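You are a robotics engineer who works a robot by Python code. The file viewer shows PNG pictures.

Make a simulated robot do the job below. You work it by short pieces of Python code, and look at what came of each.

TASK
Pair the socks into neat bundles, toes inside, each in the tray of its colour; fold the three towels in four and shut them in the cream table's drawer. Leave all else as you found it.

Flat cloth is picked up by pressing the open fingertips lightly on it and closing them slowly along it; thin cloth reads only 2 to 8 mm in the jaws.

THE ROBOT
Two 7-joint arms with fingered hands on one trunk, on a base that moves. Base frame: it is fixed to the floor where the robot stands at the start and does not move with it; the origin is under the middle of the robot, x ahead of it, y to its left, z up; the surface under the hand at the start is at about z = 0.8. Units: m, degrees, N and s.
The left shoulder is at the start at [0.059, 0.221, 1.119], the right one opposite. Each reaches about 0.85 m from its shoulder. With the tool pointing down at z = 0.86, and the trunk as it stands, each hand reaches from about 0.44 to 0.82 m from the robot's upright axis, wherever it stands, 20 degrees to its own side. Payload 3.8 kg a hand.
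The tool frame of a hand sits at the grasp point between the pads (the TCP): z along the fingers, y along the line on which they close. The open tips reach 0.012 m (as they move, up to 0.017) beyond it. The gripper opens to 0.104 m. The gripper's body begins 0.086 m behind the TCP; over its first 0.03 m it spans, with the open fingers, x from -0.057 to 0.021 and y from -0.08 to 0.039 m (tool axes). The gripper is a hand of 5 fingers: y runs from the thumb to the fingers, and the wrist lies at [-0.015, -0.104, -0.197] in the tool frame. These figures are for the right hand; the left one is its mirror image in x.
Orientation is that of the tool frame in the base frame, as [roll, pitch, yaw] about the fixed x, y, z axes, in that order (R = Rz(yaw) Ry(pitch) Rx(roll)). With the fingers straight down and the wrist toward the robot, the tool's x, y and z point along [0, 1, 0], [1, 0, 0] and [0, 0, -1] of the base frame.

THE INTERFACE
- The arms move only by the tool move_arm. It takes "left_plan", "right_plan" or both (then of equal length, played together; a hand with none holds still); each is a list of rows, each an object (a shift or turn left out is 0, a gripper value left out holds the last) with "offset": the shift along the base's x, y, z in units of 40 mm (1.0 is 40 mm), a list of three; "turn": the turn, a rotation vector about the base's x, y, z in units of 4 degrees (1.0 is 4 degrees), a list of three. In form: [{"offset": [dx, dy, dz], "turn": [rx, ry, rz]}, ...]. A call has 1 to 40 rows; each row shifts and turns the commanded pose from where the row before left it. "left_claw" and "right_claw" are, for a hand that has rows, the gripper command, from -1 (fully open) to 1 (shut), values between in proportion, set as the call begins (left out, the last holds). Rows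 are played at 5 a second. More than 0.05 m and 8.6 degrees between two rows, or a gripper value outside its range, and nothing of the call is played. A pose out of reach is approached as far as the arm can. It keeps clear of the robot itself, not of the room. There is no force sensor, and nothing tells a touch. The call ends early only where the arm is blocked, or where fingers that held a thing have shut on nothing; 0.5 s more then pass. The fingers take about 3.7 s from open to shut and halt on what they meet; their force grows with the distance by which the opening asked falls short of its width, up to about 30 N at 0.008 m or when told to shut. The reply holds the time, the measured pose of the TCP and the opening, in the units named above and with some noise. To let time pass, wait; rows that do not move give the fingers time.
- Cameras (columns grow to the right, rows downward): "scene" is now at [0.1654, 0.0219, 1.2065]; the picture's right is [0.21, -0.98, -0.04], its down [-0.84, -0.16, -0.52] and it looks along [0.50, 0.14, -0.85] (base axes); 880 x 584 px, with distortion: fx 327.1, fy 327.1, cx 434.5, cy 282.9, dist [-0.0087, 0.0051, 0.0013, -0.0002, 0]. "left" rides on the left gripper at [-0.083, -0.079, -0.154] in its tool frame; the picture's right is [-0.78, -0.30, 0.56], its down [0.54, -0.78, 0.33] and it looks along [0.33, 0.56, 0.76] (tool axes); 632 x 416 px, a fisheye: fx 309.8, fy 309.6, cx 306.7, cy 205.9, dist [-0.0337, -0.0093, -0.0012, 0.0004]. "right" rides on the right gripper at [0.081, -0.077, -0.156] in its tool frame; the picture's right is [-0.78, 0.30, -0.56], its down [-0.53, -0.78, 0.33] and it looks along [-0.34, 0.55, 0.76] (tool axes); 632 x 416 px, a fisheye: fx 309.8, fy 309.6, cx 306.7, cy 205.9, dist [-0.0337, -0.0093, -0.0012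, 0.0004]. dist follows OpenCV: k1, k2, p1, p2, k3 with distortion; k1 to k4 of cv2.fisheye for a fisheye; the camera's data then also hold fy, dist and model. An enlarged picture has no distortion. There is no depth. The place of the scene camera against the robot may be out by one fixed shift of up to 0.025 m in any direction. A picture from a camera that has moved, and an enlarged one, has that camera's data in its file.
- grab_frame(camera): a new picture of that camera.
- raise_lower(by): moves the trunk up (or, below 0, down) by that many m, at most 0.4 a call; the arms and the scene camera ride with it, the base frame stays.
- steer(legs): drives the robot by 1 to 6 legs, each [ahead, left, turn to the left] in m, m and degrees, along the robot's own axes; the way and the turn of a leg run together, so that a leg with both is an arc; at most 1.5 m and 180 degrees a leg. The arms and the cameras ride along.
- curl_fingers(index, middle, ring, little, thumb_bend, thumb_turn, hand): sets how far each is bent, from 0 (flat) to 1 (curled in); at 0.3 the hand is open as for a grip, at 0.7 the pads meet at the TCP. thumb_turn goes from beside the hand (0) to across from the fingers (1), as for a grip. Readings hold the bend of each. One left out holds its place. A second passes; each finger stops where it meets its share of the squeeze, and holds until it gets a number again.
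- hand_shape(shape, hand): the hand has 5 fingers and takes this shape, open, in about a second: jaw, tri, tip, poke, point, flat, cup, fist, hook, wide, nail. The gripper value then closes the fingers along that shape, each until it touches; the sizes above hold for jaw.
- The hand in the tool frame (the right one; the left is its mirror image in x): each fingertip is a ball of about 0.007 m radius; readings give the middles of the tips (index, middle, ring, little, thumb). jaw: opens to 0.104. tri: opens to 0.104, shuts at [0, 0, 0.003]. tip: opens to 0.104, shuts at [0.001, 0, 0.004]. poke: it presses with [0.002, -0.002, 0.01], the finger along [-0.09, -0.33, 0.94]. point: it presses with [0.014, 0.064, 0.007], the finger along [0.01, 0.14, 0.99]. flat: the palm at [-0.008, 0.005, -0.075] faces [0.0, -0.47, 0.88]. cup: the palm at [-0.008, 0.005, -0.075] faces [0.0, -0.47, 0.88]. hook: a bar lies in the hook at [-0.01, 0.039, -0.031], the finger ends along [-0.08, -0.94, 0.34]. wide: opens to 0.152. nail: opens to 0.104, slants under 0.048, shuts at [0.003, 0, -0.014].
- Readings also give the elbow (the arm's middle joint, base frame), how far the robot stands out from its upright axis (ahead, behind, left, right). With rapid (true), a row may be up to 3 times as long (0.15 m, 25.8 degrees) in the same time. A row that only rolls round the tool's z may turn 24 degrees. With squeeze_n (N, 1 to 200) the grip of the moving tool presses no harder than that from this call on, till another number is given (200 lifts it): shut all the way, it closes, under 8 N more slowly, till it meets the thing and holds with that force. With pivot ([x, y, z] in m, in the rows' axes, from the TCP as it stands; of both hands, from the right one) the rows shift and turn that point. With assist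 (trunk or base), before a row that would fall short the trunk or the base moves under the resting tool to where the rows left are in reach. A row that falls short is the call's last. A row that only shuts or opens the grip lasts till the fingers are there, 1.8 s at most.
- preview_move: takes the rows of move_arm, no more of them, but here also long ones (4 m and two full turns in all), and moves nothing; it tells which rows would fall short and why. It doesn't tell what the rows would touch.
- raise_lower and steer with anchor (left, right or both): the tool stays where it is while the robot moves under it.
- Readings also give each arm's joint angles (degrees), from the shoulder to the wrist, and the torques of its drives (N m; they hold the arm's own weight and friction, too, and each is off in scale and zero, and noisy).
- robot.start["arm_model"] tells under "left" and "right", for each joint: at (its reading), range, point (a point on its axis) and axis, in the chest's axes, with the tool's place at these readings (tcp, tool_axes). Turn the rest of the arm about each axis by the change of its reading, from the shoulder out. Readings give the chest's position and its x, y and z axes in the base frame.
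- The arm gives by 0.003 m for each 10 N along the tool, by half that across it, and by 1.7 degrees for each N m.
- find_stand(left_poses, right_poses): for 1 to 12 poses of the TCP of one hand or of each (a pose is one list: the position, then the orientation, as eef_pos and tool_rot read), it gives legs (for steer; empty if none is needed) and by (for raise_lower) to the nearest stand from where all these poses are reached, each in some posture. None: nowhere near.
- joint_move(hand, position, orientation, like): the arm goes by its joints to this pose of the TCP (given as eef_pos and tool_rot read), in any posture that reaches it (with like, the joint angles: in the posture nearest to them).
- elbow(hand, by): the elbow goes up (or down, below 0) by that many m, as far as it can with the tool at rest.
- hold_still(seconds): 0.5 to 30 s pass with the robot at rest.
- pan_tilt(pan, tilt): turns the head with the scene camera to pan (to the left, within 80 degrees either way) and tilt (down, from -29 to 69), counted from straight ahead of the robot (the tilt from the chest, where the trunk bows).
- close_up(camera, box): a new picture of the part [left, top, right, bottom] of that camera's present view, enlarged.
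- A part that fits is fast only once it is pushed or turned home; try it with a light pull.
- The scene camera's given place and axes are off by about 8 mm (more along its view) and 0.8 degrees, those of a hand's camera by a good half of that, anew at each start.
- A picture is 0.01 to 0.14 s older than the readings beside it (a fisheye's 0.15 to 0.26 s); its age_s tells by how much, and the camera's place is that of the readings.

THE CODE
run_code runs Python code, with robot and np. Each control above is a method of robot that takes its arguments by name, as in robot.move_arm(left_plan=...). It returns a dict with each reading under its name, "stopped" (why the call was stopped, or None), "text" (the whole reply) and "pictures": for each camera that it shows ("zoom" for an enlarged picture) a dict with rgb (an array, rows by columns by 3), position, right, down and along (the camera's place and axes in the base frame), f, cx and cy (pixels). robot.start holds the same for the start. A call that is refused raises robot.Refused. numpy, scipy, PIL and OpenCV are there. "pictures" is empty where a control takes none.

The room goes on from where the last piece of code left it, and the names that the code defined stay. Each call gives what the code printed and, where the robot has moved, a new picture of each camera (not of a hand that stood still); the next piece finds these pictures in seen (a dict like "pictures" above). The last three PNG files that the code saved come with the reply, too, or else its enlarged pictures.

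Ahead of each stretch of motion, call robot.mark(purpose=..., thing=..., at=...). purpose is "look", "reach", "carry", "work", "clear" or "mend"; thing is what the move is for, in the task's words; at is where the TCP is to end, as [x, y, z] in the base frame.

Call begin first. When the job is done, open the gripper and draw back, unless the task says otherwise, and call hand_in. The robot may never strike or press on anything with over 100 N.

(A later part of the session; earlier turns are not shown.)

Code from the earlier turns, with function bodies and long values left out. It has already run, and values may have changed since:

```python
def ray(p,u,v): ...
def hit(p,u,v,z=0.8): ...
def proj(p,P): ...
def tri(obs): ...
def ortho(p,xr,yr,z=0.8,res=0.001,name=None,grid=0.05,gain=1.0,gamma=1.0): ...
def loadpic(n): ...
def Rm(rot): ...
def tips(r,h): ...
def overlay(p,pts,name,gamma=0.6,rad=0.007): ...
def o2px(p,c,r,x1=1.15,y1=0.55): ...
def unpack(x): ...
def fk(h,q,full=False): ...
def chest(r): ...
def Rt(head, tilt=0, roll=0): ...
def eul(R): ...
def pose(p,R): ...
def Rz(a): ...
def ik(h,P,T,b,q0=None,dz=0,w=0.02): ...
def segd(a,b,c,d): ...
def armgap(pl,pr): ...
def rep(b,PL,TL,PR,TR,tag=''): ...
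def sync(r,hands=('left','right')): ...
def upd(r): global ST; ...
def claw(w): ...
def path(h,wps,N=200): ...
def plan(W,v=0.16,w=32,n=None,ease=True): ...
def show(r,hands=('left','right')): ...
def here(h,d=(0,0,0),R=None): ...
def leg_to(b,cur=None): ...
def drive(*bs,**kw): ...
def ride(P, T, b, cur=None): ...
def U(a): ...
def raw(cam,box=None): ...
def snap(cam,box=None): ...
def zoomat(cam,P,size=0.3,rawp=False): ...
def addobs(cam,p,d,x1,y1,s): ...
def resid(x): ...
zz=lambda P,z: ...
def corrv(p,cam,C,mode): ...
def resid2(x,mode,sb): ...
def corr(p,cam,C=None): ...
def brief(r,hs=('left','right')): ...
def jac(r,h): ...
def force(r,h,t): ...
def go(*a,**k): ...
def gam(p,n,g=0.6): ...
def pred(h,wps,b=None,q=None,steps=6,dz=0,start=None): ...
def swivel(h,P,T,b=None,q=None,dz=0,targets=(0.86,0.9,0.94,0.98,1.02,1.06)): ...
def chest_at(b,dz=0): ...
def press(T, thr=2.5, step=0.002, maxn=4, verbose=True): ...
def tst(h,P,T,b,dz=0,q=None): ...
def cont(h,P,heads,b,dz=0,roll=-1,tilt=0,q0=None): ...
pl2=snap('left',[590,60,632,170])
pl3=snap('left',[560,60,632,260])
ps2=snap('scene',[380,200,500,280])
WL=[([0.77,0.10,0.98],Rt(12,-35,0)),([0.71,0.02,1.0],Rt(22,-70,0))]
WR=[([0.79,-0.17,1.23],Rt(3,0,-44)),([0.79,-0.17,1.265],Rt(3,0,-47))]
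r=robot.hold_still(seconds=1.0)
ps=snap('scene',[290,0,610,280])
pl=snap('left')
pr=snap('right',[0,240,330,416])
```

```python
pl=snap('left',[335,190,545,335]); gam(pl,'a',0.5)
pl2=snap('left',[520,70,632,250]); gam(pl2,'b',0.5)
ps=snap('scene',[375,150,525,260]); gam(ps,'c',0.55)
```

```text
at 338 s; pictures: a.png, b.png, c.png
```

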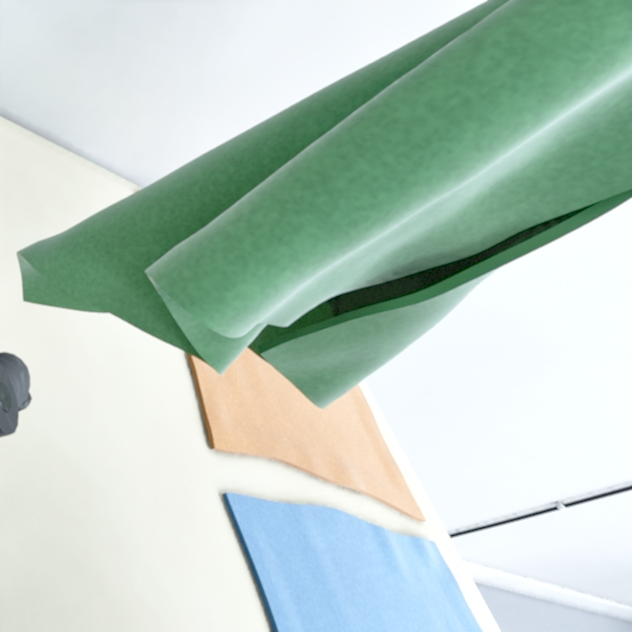

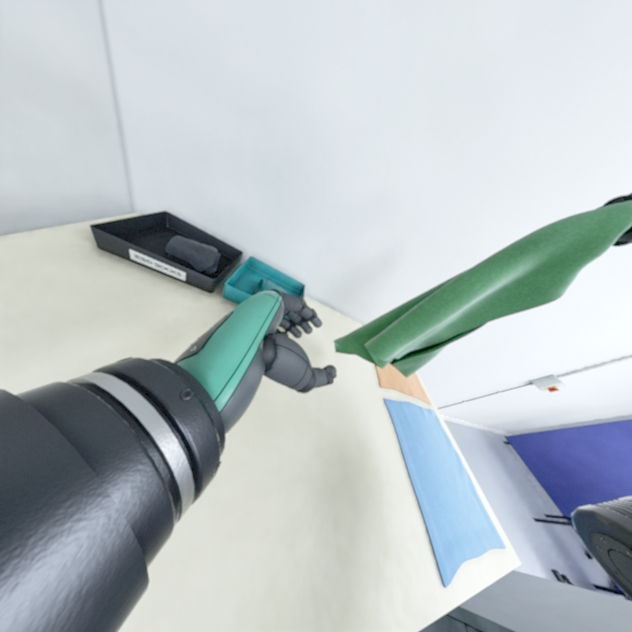

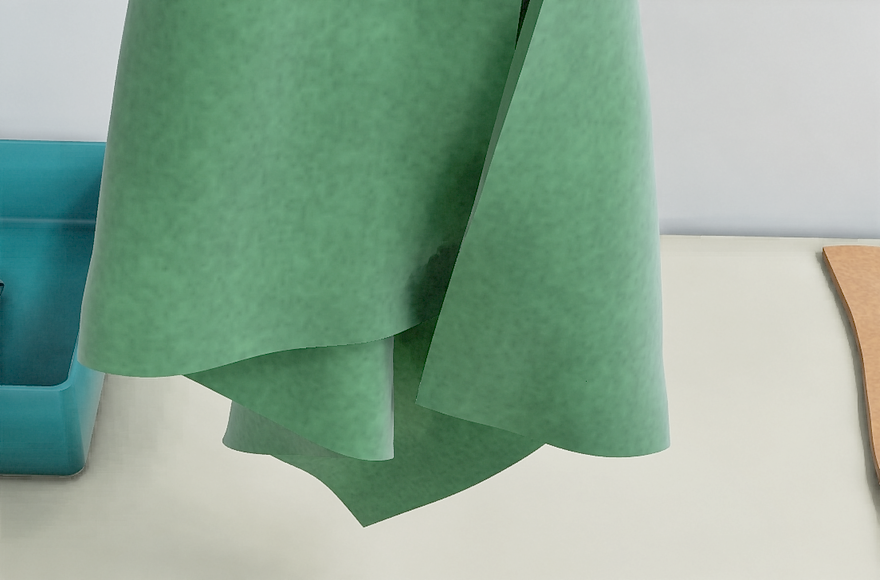

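```python
pr=snap('right',[0,240,330,416])
Rc=tri([(ps,416,402),(pl,262,352),(pr,344,445)]); print('R',Rc)
print('R lobe',tri([(ps,668,447),(pl,322,407),(pr,420,484)]))
print('inner fold',tri([(ps,392,459),(pl,222,373),(pr,296,483)]))
print('S?',tri([(ps,420,322),(pl,287,325)]),tri([(ps,420,322),(pl,332,298)]))
print('left lobe',tri([(ps,80,360),(pr,125,495)]))
print('Z',tri([(ps,364,526),(pl,24,300)]))
for uv in [(445,290),(470,205),(500,100)]:
    best=None
    for t in np.linspace(0,1,60):
        q=np.array([262,352])*(1-t)+np.array([632,198])*t
        P,e=tri([(ps,*uv),(pl,*q)])
        if best is None or e[0]<best[1]: best=(P,e[0])
    print('hem',best)
pl4=snap('left',[420,260,480,320]); gam(pl4,'a',0.45)
```

```text
R (array([ 0.7535, -0.1619,  0.9827]), [0.002045448316975981, 0.0019914624038629963, 0.00037854152895537926])
R lobe (array([ 0.7509, -0.2306,  0.9661]), [0.009160593337006771, 0.0022277904130780265, 0.007393511516593207])
inner fold (array([ 0.7467, -0.1516,  0.9652]), [0.00465708021353967, 0.0015601176577442779, 0.003509279530734335])
S? (array([ 0.7613, -0.1618,  1.0017]), [0.00507320843065517, 0.00507320843065558]) (array([ 0.7569, -0.1618,  1.0172]), [0.005064464827338332, 0.005064464827338704])
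left lobe (array([ 0.7191, -0.0753,  1.0232]), [0.0034157526704401532, 0.003415752670440202])
Z (array([ 0.8573, -0.1438,  0.8371]), [0.0035716374506285253, 0.0035716374506286888])
hem (array([ 0.7529, -0.1685,  1.0248]), 5.279484976650677e-05)
hem (array([ 0.7542, -0.1739,  1.0503]), 0.000307263822954071)
hem (array([ 0.7553, -0.1799,  1.08  ]), 0.00027494724457933123)
at 338 s; pictures: a.png
```

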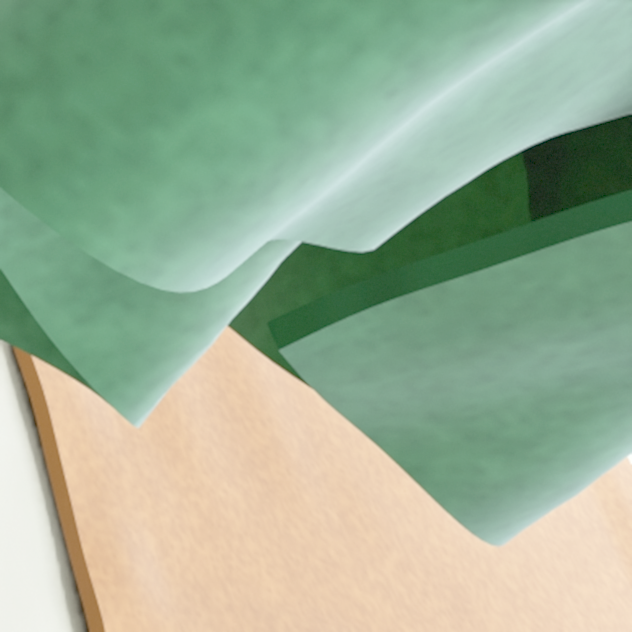

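```python
RG=Rt(35,-85,0)
WL=[([0.668,-0.06,0.99],Rt(30,-80,0)),([0.682,-0.145,0.986],RG),([0.705,-0.166,0.985],RG),([0.749,-0.166,0.985],RG)]
pred('left',WL)
robot.mark(purpose="reach",thing="green towel",at=[0.749,-0.166,0.985])
r=go(L=WL,v=0.08)
print(np.round(tips(r,'left'),3))
ps=snap('scene',[375,150,525,260]); gam(ps,'a',0.55)
pl=snap('left',[230,140,440,350]); gam(pl,'b',0.5)
pr=snap('right',[0,300,260,416]); gam(pr,'c',0.6)
```

```text
left [ 0.668 -0.06   0.99 ] err 0.0 q [  0.  22. -24. 126.  17. -29.  86.] elbow [0.186 0.177 0.919] minz 0.919
left [ 0.682 -0.145  0.986] err 0.0 q [ -5.  -2. -30. 118.  -4. -24.  84.] elbow [0.179 0.052 0.904] minz 0.903
left [ 0.705 -0.166  0.985] err 0.0 q [ -1.  -6. -30. 112.  -6. -23.  84.] elbow [0.202 0.032 0.906] minz 0.904
left [ 0.749 -0.166  0.985] err 0.0 q [  7.  -8. -29. 103.  -4. -23.  85.] elbow [0.245 0.032 0.909] minz 0.906
t 342.2 stopped None base [0.2023, -0.1436, 10.0] chest [0.2, -0.1446, 1.199]
  left [0.7492, -0.166, 0.9844] err mm [ 0.2  0.  -0.6] deg [0.3 0.2 0.1] w 0.0499 elb [0.261, 0.0731, 0.908] q [12.0, -0.2, -34.6, 103.6, -15.2, -24.7, 104.7]
     tq [9.41, -4.71, -0.02, 8.63, 0.03, 0.89, -0.02] bend [0.51, 0.51, 0.51, 0.51, 0.51, 1.0] tipz [0.9896 0.9732 0.9585 0.9441 0.9844]
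[[ 0.778 -0.152  0.99 ]
 [ 0.777 -0.149  0.973]
 [ 0.775 -0.144  0.958]
 [ 0.769 -0.133  0.944]
 [ 0.724 -0.187  0.984]]
at 343 s; pictures: scene, left, a.png, b.png, c.png
```

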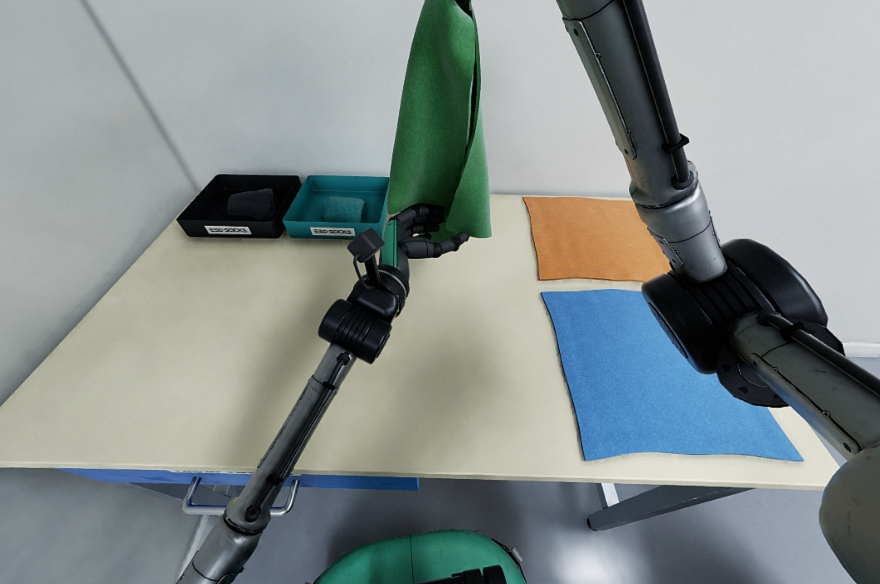

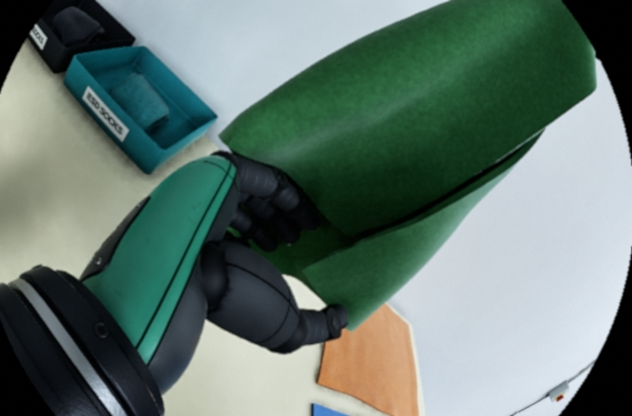

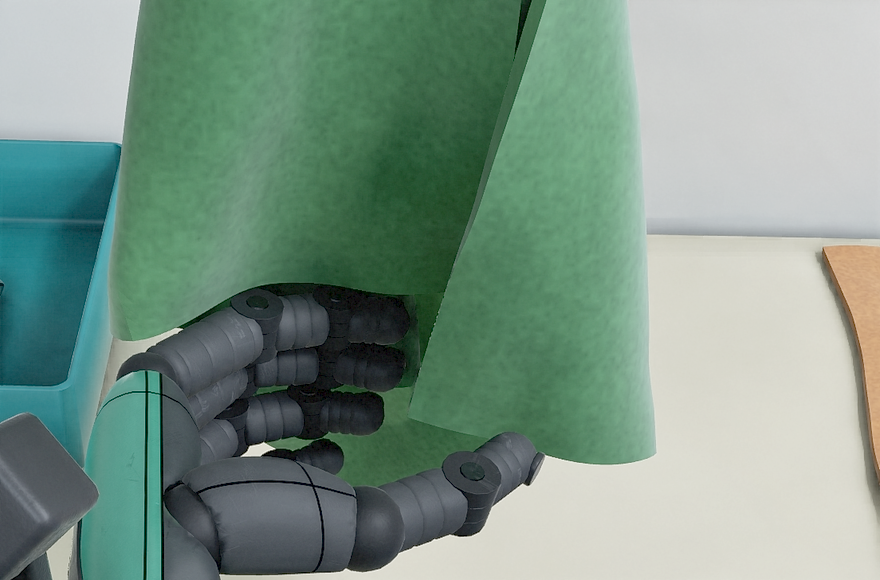

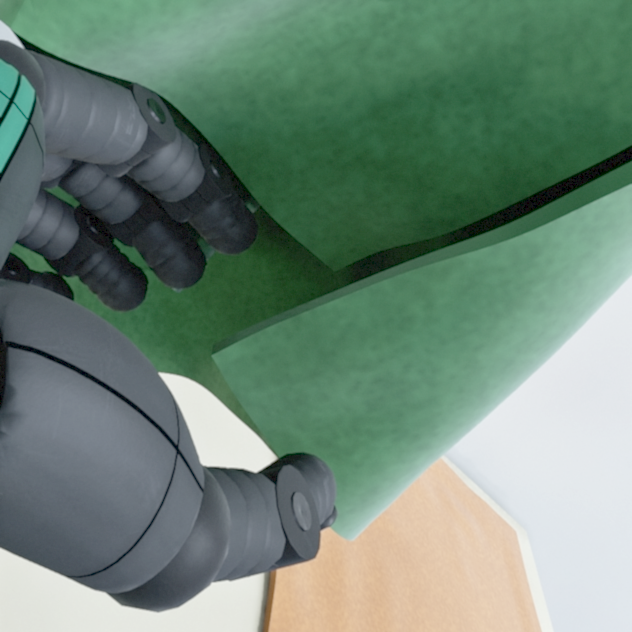

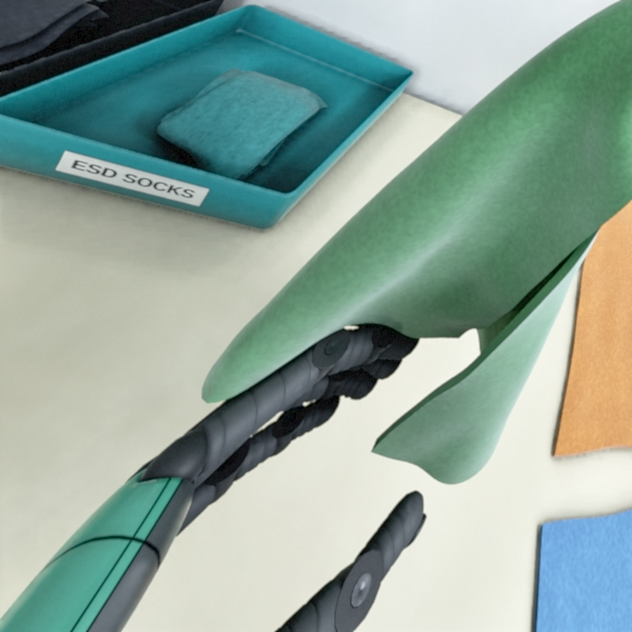

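```python
print('R',tri([(ps,409,416),(pl,213,353),(pr,374,450)]))
print('S',tri([(pl,335,270),(pr,468,333)]))
robot.mark(purpose="reach",thing="green towel",at=[0.746,-0.182,0.992])
r=go(L=[([0.747,-0.182,0.991],Rt(25,-85,0))],v=0.05,quiet=True)
pl=snap('left',[230,140,440,350]); gam(pl,'a',0.5)
r=go(L=[([0.743,-0.182,0.993],Rt(20,-85,0))],lw=0.0,n=11,quiet=True); brief(r,['left'])
pl=snap('left',[230,140,440,350]); gam(pl,'b',0.5)
pr=snap('right',[0,300,260,416]); gam(pr,'c',0.6)
```

```text
R (array([ 0.7455, -0.1599,  0.9829]), [0.0026038886443762103, 0.0027511854636418803, 0.0022952506915612856])
S (array([ 0.7866, -0.1829,  0.9978]), [0.0030932065305482605, 0.0030932065305481894])
l cmdz 0.9930 z 0.993 rot [-0.1  0.2  0.2] w 0.0 tq [10.95, -2.58, 3.53, 7.49, 0.0, 0.96, 0.03] tipz [0.005, 0.0043, 0.0006, -0.0135, 0.0042]
at 348 s; pictures: scene, left, a.png, b.png, c.png
```

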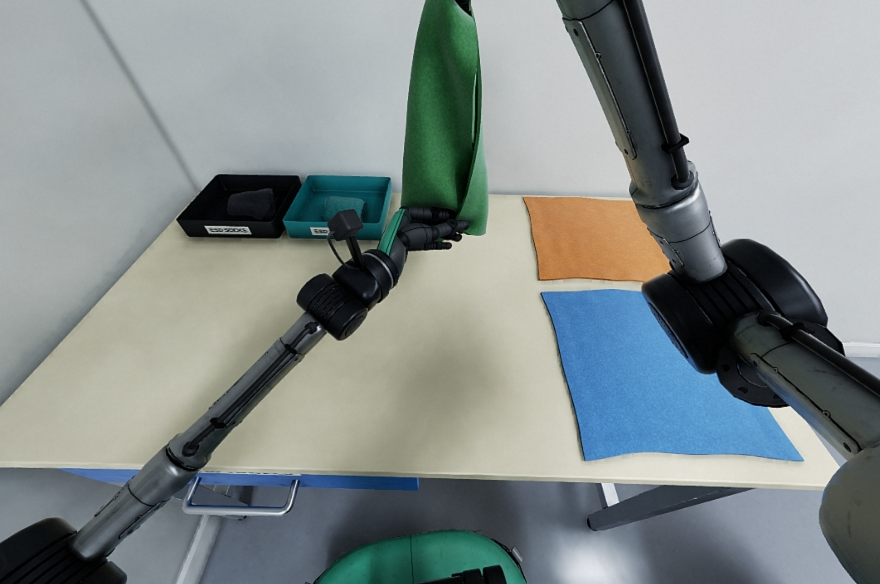

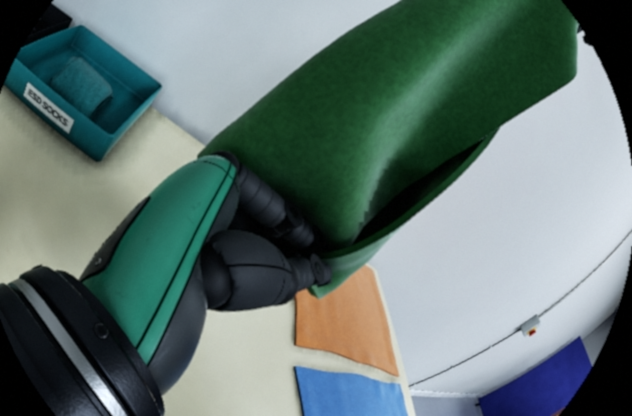

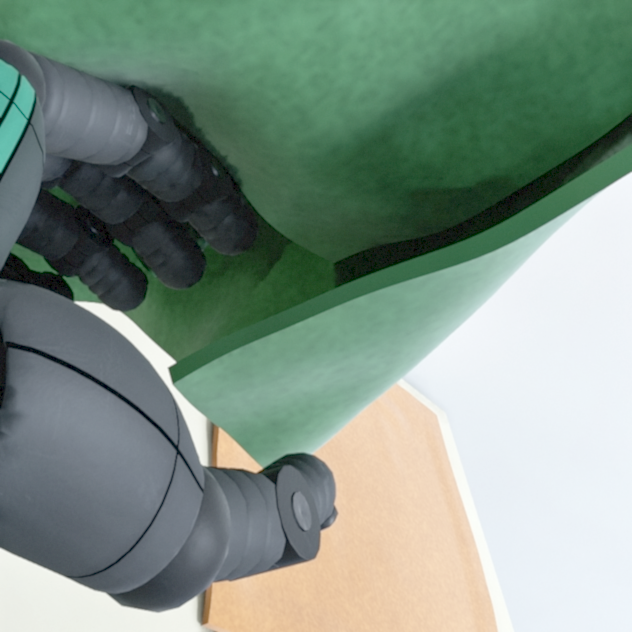

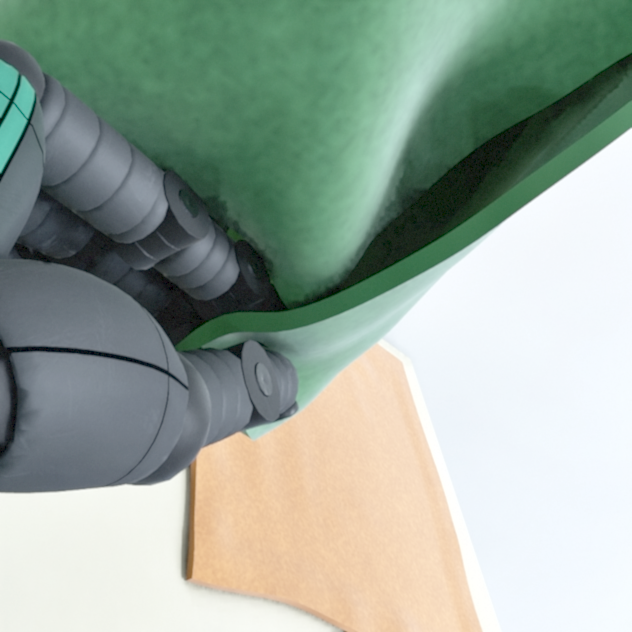

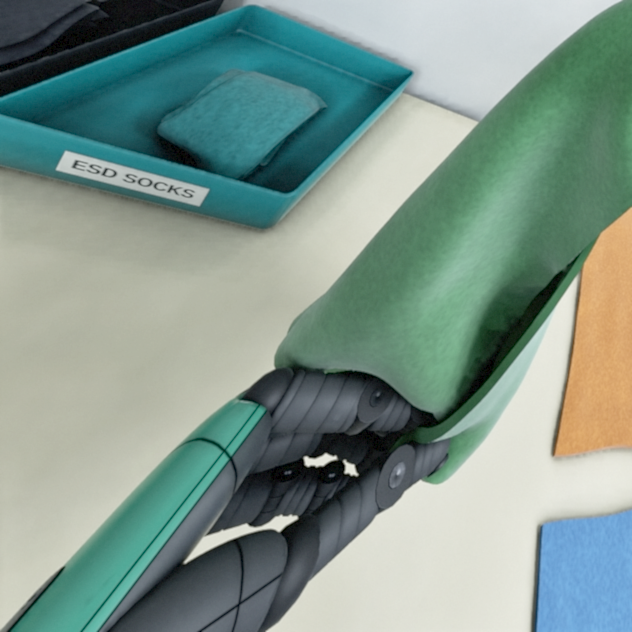

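```python
WL=[([0.69,-0.175,1.01],Rt(20,-80,-5)),([0.655,-0.11,1.06],Rt(12,-62,-15))]
WR=[([0.795,-0.18,1.255],Rt(3,0,-47)),([0.80,-0.205,1.245],Rt(0,0,-46))]
for a,b_ in zip(WL,WR): print(np.linalg.norm(np.array(a[0])-b_[0]))
pred('left',WL); pred('right',WR)
robot.mark(purpose="work",thing="green towel",at=[0.655,-0.11,1.06])
r=go(L=WL,R=WR,v=0.1)
```

```text
0.2665989497353655
0.2535251466817444
left [ 0.69  -0.175  1.01 ] err 0.0 q [ 17.  15. -42. 117.  -2. -34. 104.] elbow [0.267 0.151 0.919] minz 0.919
left [ 0.655 -0.11   1.06 ] err 0.0 q [ 25.  28. -39. 135.   9. -59.  96.] elbow [0.29  0.219 0.953] minz 0.923
right [ 0.795 -0.18   1.255] err 0.0 q [ 62.  24. -32. 121.  -2. -90.  40.] elbow [ 0.533 -0.418  1.065] minz 1.065
right [ 0.8   -0.205  1.245] err 0.0 q [ 60.  27. -30. 122.  -2. -90.  40.] elbow [ 0.527 -0.431  1.061] minz 1.061
t 349.9 stopped None base [0.2023, -0.1436, 10.0] chest [0.2, -0.1445, 1.1988]
  left [0.6547, -0.1095, 1.0605] err mm [-0.3  0.5  0.5] deg [ 0.  -0.1 -0.1] w 0.0 elb [0.29, 0.219, 0.9531] q [25.2, 28.2, -39.3, 135.3, 9.0, -59.4, 95.9]
     tq [9.24, 0.09, 3.75, 5.57, -0.29, 0.85, 0.04] bend [0.66, 0.71, 0.72, 0.72, 0.7, 1.0] tipz [1.0659 1.0474 1.0365 1.029  1.0585]
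  right [0.7999, -0.2047, 1.2451] err mm [-0.1  0.3  0.1] deg [ 0.1 -0.1 -0. ] w 0.0 elb [0.527, -0.4299, 1.06] q [59.7, 26.4, -29.7, 121.9, -2.0, -90.3, 39.7]
     tq [15.07, 1.11, 5.12, 3.93, -1.0, 0.94, -0.1] bend [0.68, 0.7, 0.71, 0.72, 0.7, 1.0] tipz [1.2453 1.2446 1.2443 1.2547 1.2375]
at 350 s; pictures: scene, right, left
```

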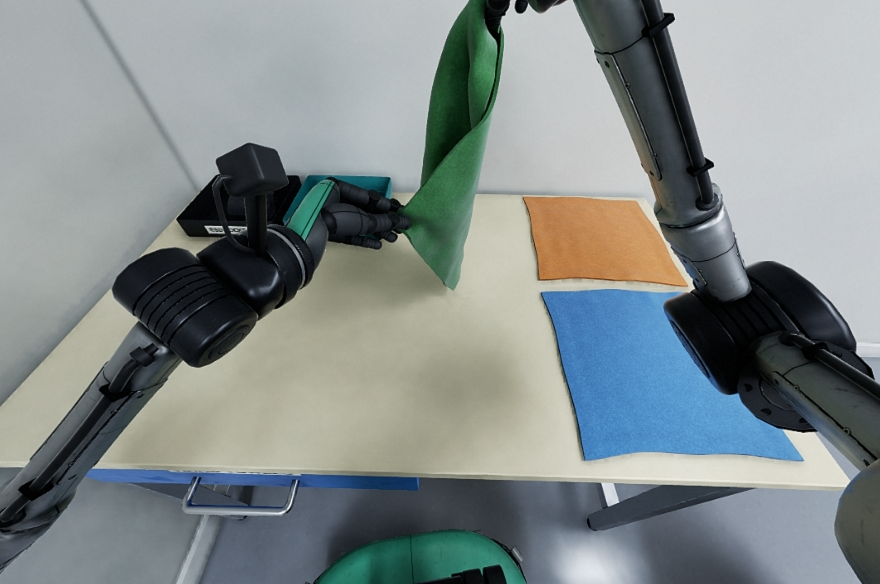

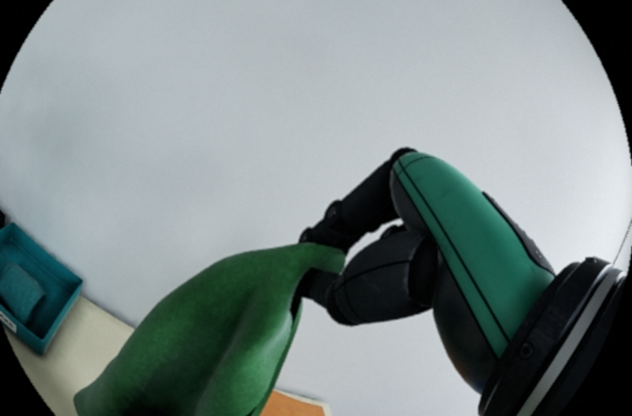

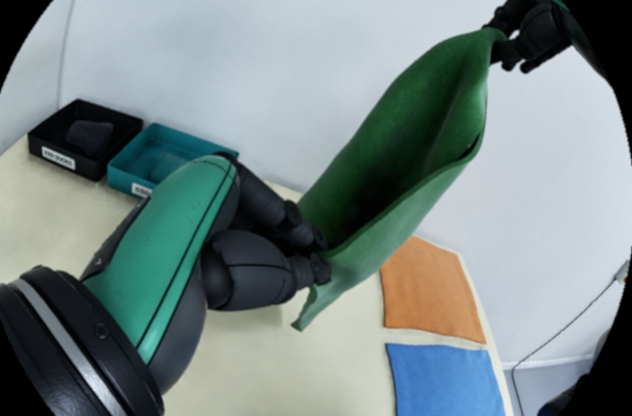

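```python
WL=[([0.68,-0.03,1.12],Rt(5,-45,-25)),([0.74,0.04,1.165],Rt(0,-25,-35))]
WR=[([0.79,-0.21,1.21],Rt(0,3,-44)),([0.77,-0.215,1.17],Rt(-5,8,-40))]
for a,b_ in zip(WL,WR): print(np.linalg.norm(np.array(a[0])-b_[0]))
pred('left',WL); pred('right',WR)
robot.mark(purpose="work",thing="green towel",at=[0.74,0.04,1.165])
r=go(L=WL,R=WR,v=0.12)
r=robot.hold_still(seconds=0.6); upd(r)
ps=snap('scene',[200,0,600,290]); gam(ps,'a',0.6)
```

```text
0.22934689882359424
0.2568073207679251
left [ 0.68 -0.03  1.12] err 0.0 q [ 40.  37. -32. 135.  25. -70.  83.] elbow [0.329 0.27  1.012] minz 0.961
left [0.74  0.04  1.165] err 0.0 q [ 54.  42. -34. 124.  29. -67.  64.] elbow [0.354 0.292 1.062] minz 1.021
right [ 0.79 -0.21  1.21] err 0.0 q [ 53.  28. -28. 126.  -2. -90.  43.] elbow [ 0.509 -0.442  1.037] minz 1.037
right [ 0.77  -0.215  1.17 ] err 0.0 q [ 47.  27. -29. 130.  -7. -95.  50.] elbow [ 0.492 -0.441  1.014] minz 1.014
t 352.5 stopped None base [0.2023, -0.1436, 10.0] chest [0.2002, -0.1445, 1.199]
  left [0.7405, 0.04, 1.1648] err mm [ 0.5  0.  -0.2] deg [-0.   0.1  0.2] w 0.0 elb [0.3552, 0.291, 1.0619] q [54.0, 41.4, -33.6, 123.7, 28.9, -67.6, 63.8]
     tq [12.19, 2.51, 6.72, 2.62, -0.9, 0.73, 0.09] bend [0.66, 0.71, 0.72, 0.72, 0.7, 1.0] tipz [1.1676 1.1568 1.1527 1.1574 1.1616]
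  right [0.7692, -0.2148, 1.1704] err mm [-0.8  0.2  0.4] deg [-0.1  0.2  0.1] w 0.0 elb [0.493, -0.4419, 1.016] q [47.3, 27.7, -29.0, 129.9, -6.5, -94.8, 49.8]
     tq [14.31, 1.09, 5.05, 4.24, -1.16, 0.46, -0.23] bend [0.68, 0.7, 0.71, 0.72, 0.7, 1.0] tipz [1.1707 1.168  1.1659 1.175  1.1631]
at 353 s; pictures: scene, right, left, a.png
```

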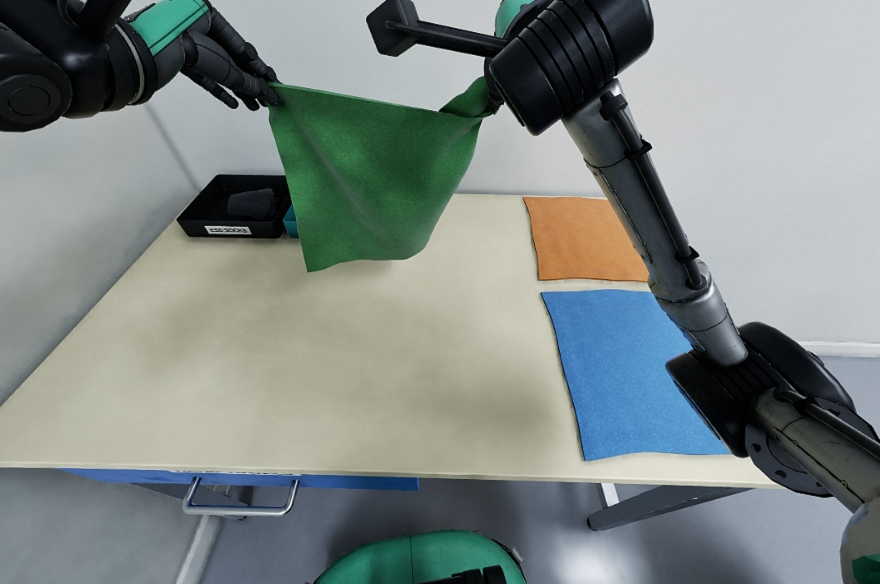

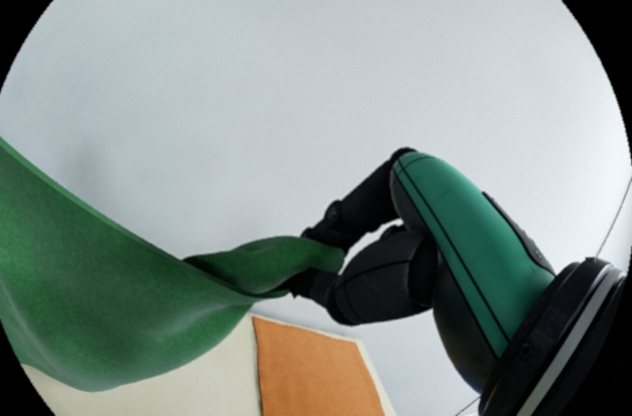

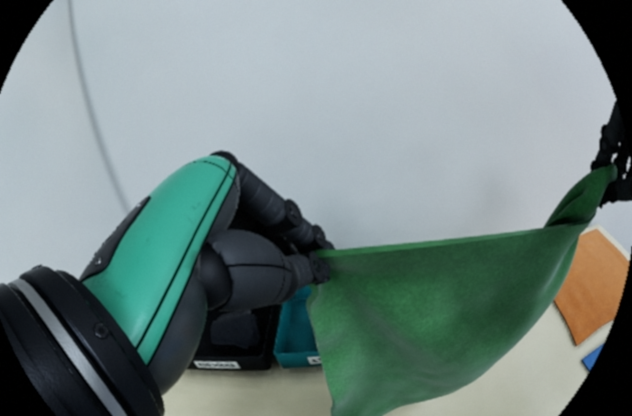

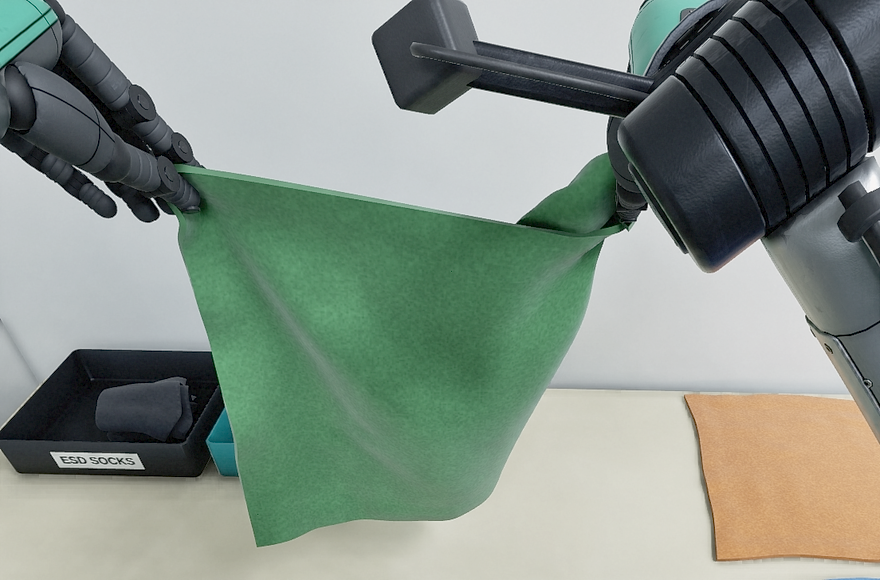

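```python
pr=snap('right',[0,200,400,416]); gam(pr,'a',0.55)
pl=snap('left',[290,130,632,416]); gam(pl,'b',0.55)
ps=snap('scene',[400,50,530,170]); gam(ps,'c',0.5)
```

```text
at 356 s; pictures: a.png, b.png, c.png
```

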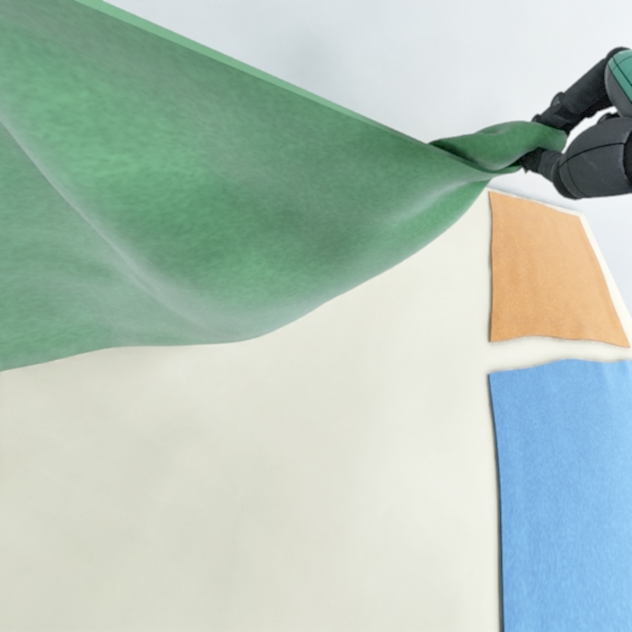

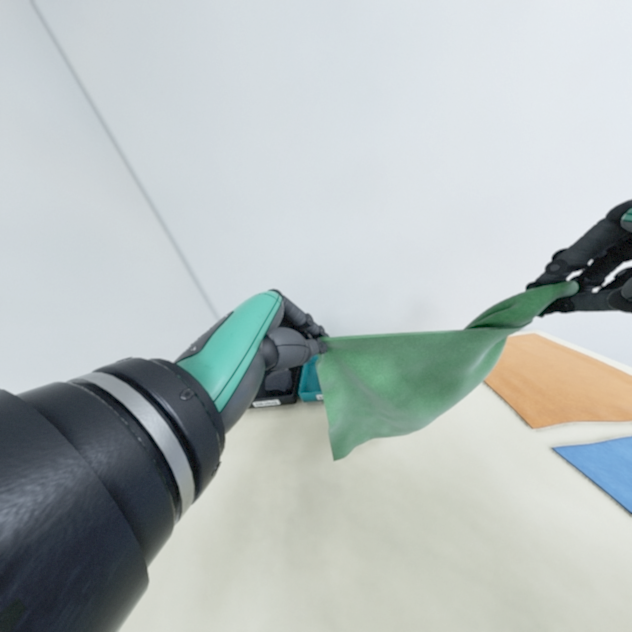

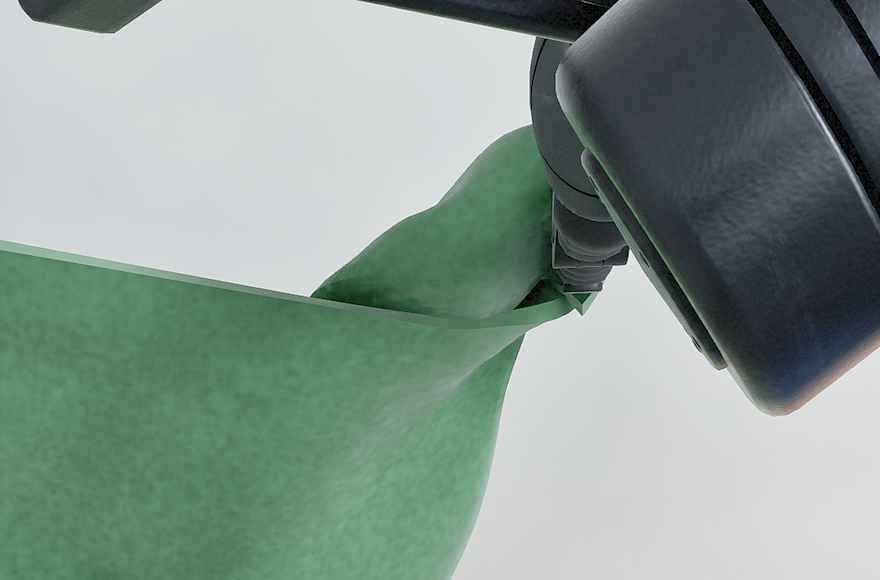

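```python
pts=[(0.86,1.16,-40),(0.955,1.125,-40),(0.925,1.07,-38),(0.83,0.985,-34),(0.73,0.895,-28),(0.665,0.85,-24)]
WL=[([x,yl,z],Rt(0,-22,ro)) for (x,z,ro),yl in zip(pts,[-0.01,-0.06,-0.06,-0.055,-0.05,-0.045])]
WR=[([x+0.005,yl-0.258,z],Rt(-3,8,ro)) for (x,z,ro),yl in zip(pts,[-0.01,-0.06,-0.06,-0.055,-0.05,-0.045])]
pred('left',WL); pred('right',WR)
```

```text
left [ 0.86 -0.01  1.16] err 0.0 q [ 64.  23. -44.  97.  14. -58.  62.] elbow [0.429 0.215 1.071] minz 1.061
left [ 0.955 -0.06   1.125] err 0.0 q [ 72.   6. -48.  65.   8. -43.  62.] elbow [0.472 0.135 1.098] minz 1.073
left [ 0.925 -0.06   1.07 ] err 0.0 q [ 64.  10. -49.  74.   5. -44.  65.] elbow [0.45  0.153 1.06 ] minz 1.060
left [ 0.83  -0.055  0.985] err 0.0 q [ 47.  21. -51.  97.  -1. -49.  70.] elbow [0.384 0.199 0.999] minz 0.999
left [ 0.73  -0.05   0.895] err 0.0 q [ 31.  32. -52. 111.  -6. -49.  75.] elbow [0.306 0.234 0.969] minz 0.969
left [ 0.665 -0.045  0.85 ] err 0.0 q [ 22.  38. -53. 118. -10. -48.  78.] elbow [0.258 0.254 0.966] minz 0.966
right [ 0.865 -0.268  1.16 ] err 0.0 q [ 47.  33. -21. 114.   3. -75.  46.] elbow [ 0.489 -0.468  1.026] minz 1.016
right [ 0.96  -0.318  1.125] err 0.0 q [ 51.  33. -21.  92.   7. -56.  42.] elbow [ 0.5   -0.467  1.041] minz 1.028
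right [ 0.93  -0.318  1.07 ] err 0.0 q [ 41.  35. -19.  99.   5. -56.  45.] elbow [ 0.469 -0.483  1.013] minz 1.013
right [ 0.835 -0.313  0.985] err 0.0 q [ 18.  39. -15. 117.  -2. -58.  54.] elbow [ 0.388 -0.517  0.977] minz 0.977
right [ 0.735 -0.308  0.895] err 0.0 q [ -5.  40. -12. 128. -11. -56.  61.] elbow [ 0.298 -0.538  0.967] minz 0.967
right [ 0.67  -0.303  0.85 ] err 0.0 q [-18.  39. -12. 133. -18. -54.  65.] elbow [ 0.245 -0.545  0.973] minz 0.967
at 356 s; pictures: none, as the robot has not moved
```

```python
robot.mark(purpose="work",thing="green towel",at=[0.73,-0.05,0.895])
r=go(L=WL[:5],R=WR[:5],v=0.14)
ps=snap('scene',[330,150,600,380]); gam(ps,'a',0.6)
```

```text
t 360.9 stopped None base [0.2023, -0.1436, 10.0] chest [0.2001, -0.1444, 1.1984]
  left [0.7301, -0.0501, 0.8953] err mm [ 0.1 -0.1  0.3] deg [ 0.  -0.4  0.1] w 0.0 elb [0.3039, 0.232, 0.9658] q [30.6, 31.3, -51.8, 111.5, -7.0, -48.7, 74.6]
     tq [11.33, 1.04, 5.46, 5.97, -0.58, 0.4, -0.01] bend [0.66, 0.71, 0.72, 0.72, 0.7, 1.0] tipz [0.8967 0.8874 0.8845 0.8908 0.8926]
  right [0.7341, -0.3086, 0.8956] err mm [-0.9 -0.6  0.6] deg [-0.1  0.  -0.3] w 0.0 elb [0.2999, -0.541, 0.969] q [-4.7, 41.1, -12.7, 128.6, -10.9, -56.4, 62.1]
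     tq [7.59, 5.85, 5.28, 7.7, -0.95, 0.37, -0.21] bend [0.68, 0.7, 0.71, 0.72, 0.7, 1.0] tipz [0.8943 0.8919 0.8912 0.9013 0.8894]
at 361 s; pictures: scene, right, left, a.png
```

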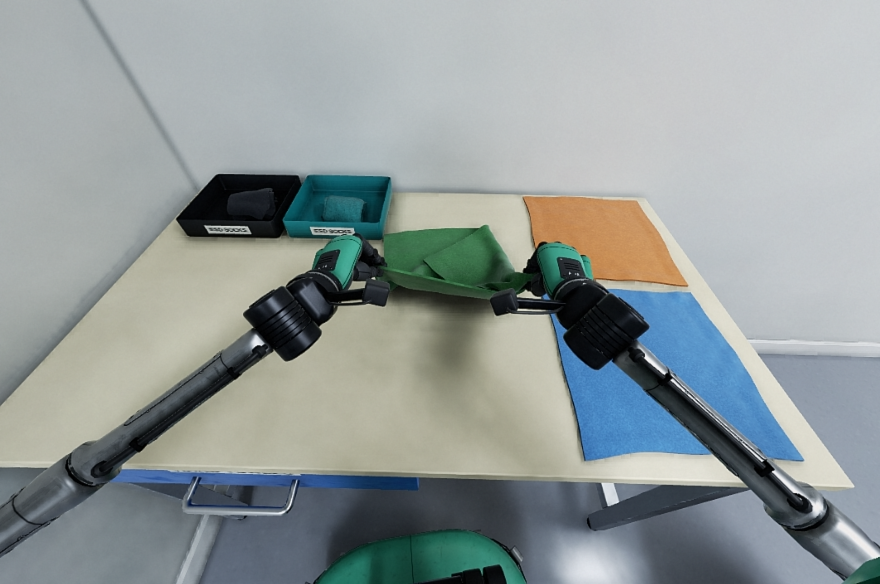

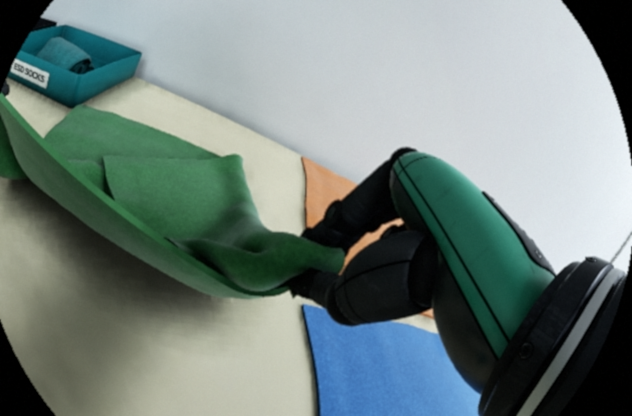

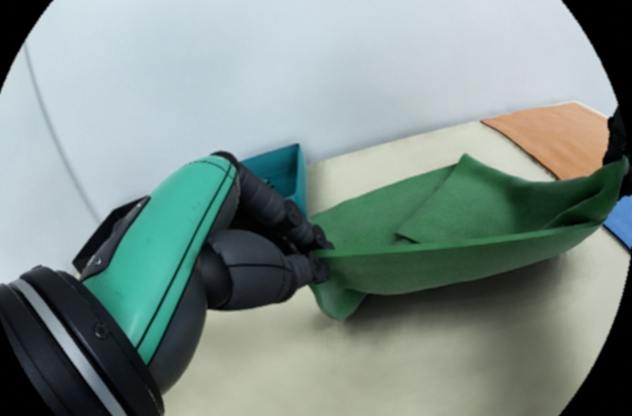

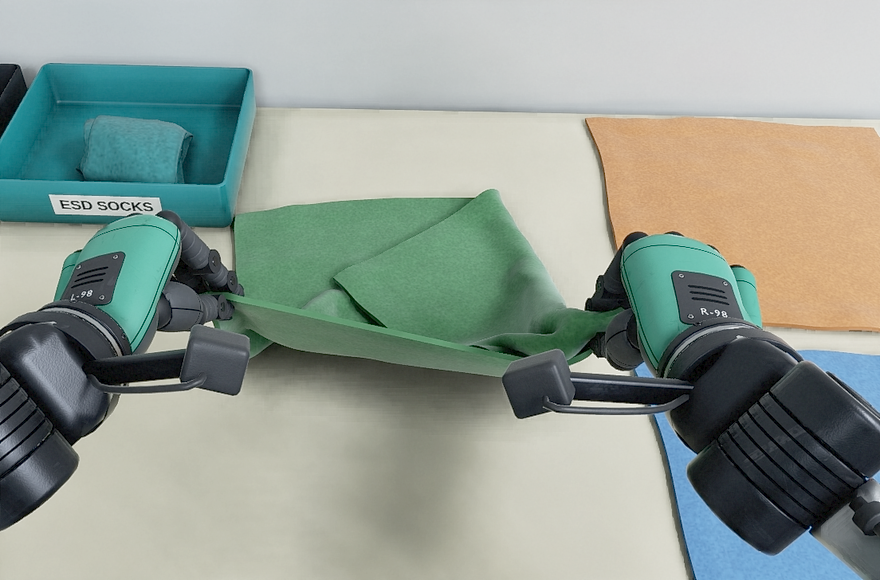

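```python
robot.mark(purpose="work",thing="green towel",at=[0.655,-0.30,0.85])
r=go(L=[([0.65,-0.04,0.838],Rt(0,-20,-24))],R=[([0.655,-0.30,0.852],Rt(-3,8,-24))],v=0.1,quiet=True)
robot.mark(purpose="clear",thing="green towel",at=[0.66,-0.34,0.92])
r=go(R=[([0.655,-0.303,0.856],Rt(-3,8,-24))],rw=0.05,n=9,quiet=True)
r=go(R=[([0.655,-0.335,0.885],Rt(0,6,-18)),([0.68,-0.35,0.93],Rt(15,4,-8))],v=0.12)
ps=snap('scene',[330,170,600,400]); gam(ps,'a',0.6)
```

```text
t 367.6 stopped None base [0.2023, -0.1436, 10.0] chest [0.2001, -0.1443, 1.1982]
  right [0.6796, -0.35, 0.9303] err mm [-0.4  0.   0.3] deg [-0.1 -0.2 -0.1] w 0.0505 elb [0.32, -0.6361, 1.1219] q [-22.9, 75.1, 15.5, 133.9, 44.4, -51.5, 44.6]
     tq [7.35, 7.41, 7.12, 4.31, -0.72, 0.48, -0.1] bend [0.5, 0.51, 0.51, 0.5, 0.51, 1.0] tipz [0.9316 0.9305 0.933  0.9441 0.9222]
at 368 s; pictures: scene, right, left, a.png
```

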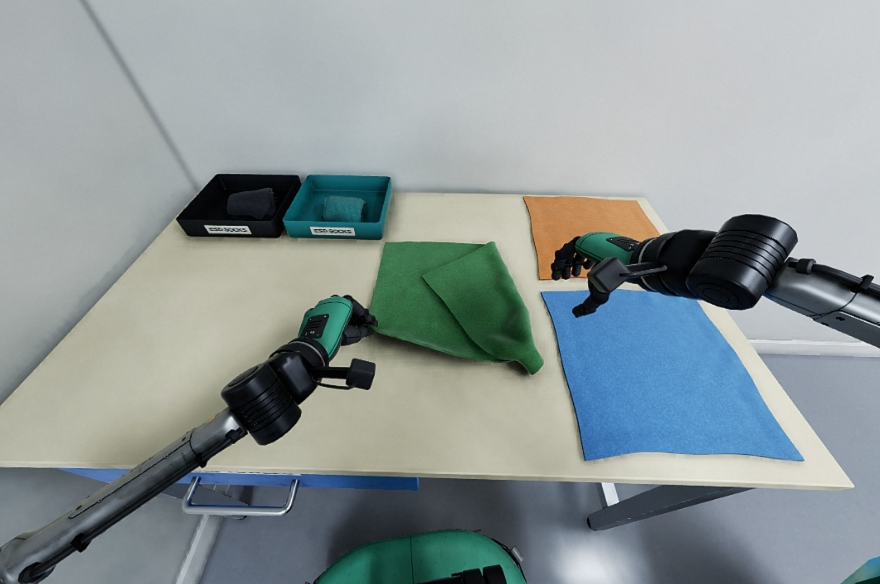

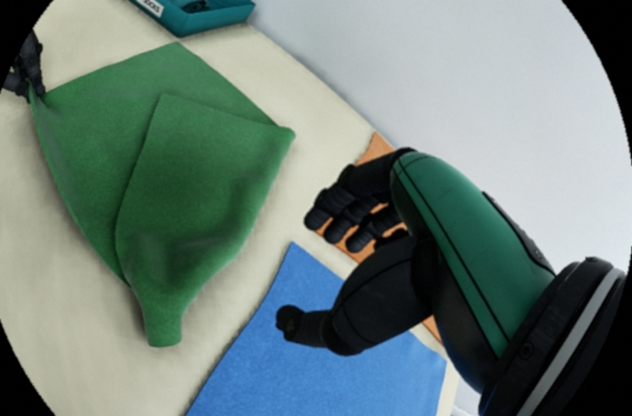

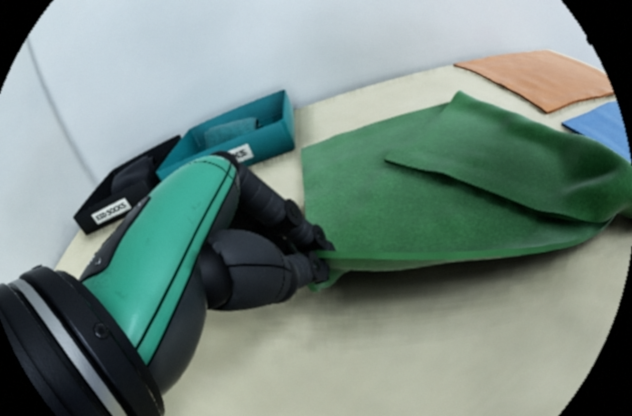

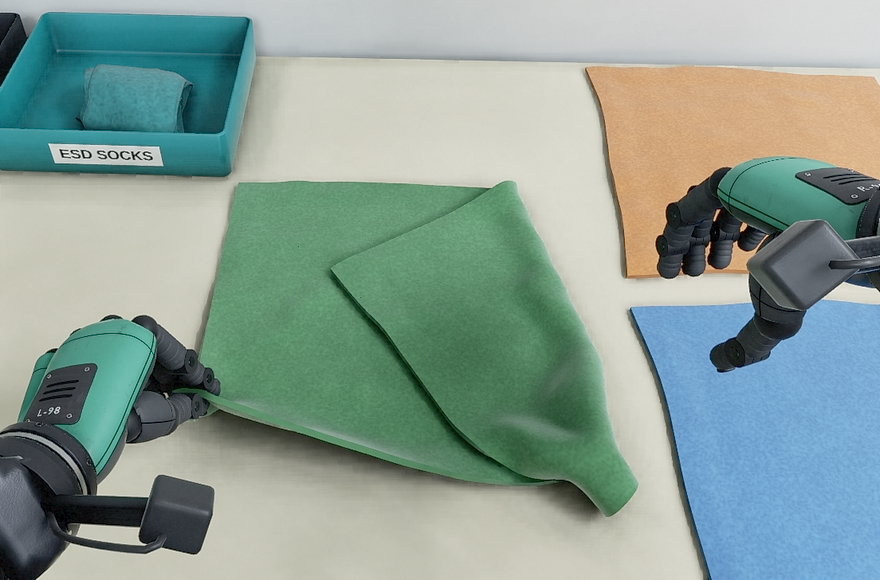

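```python
p=snap('scene',[330,170,600,400])
o=ortho(p,(0.52,1.0),(-0.42,0.06),z=0.809,res=0.0006,name='a.png',gamma=0.7)
pr=snap('right',[90,200,270,370]); gam(pr,'b',0.55)
pl=snap('left',[370,80,632,290]); gam(pl,'c',0.55)
```

```text
at 368 s; pictures: a.png, b.png, c.png
```

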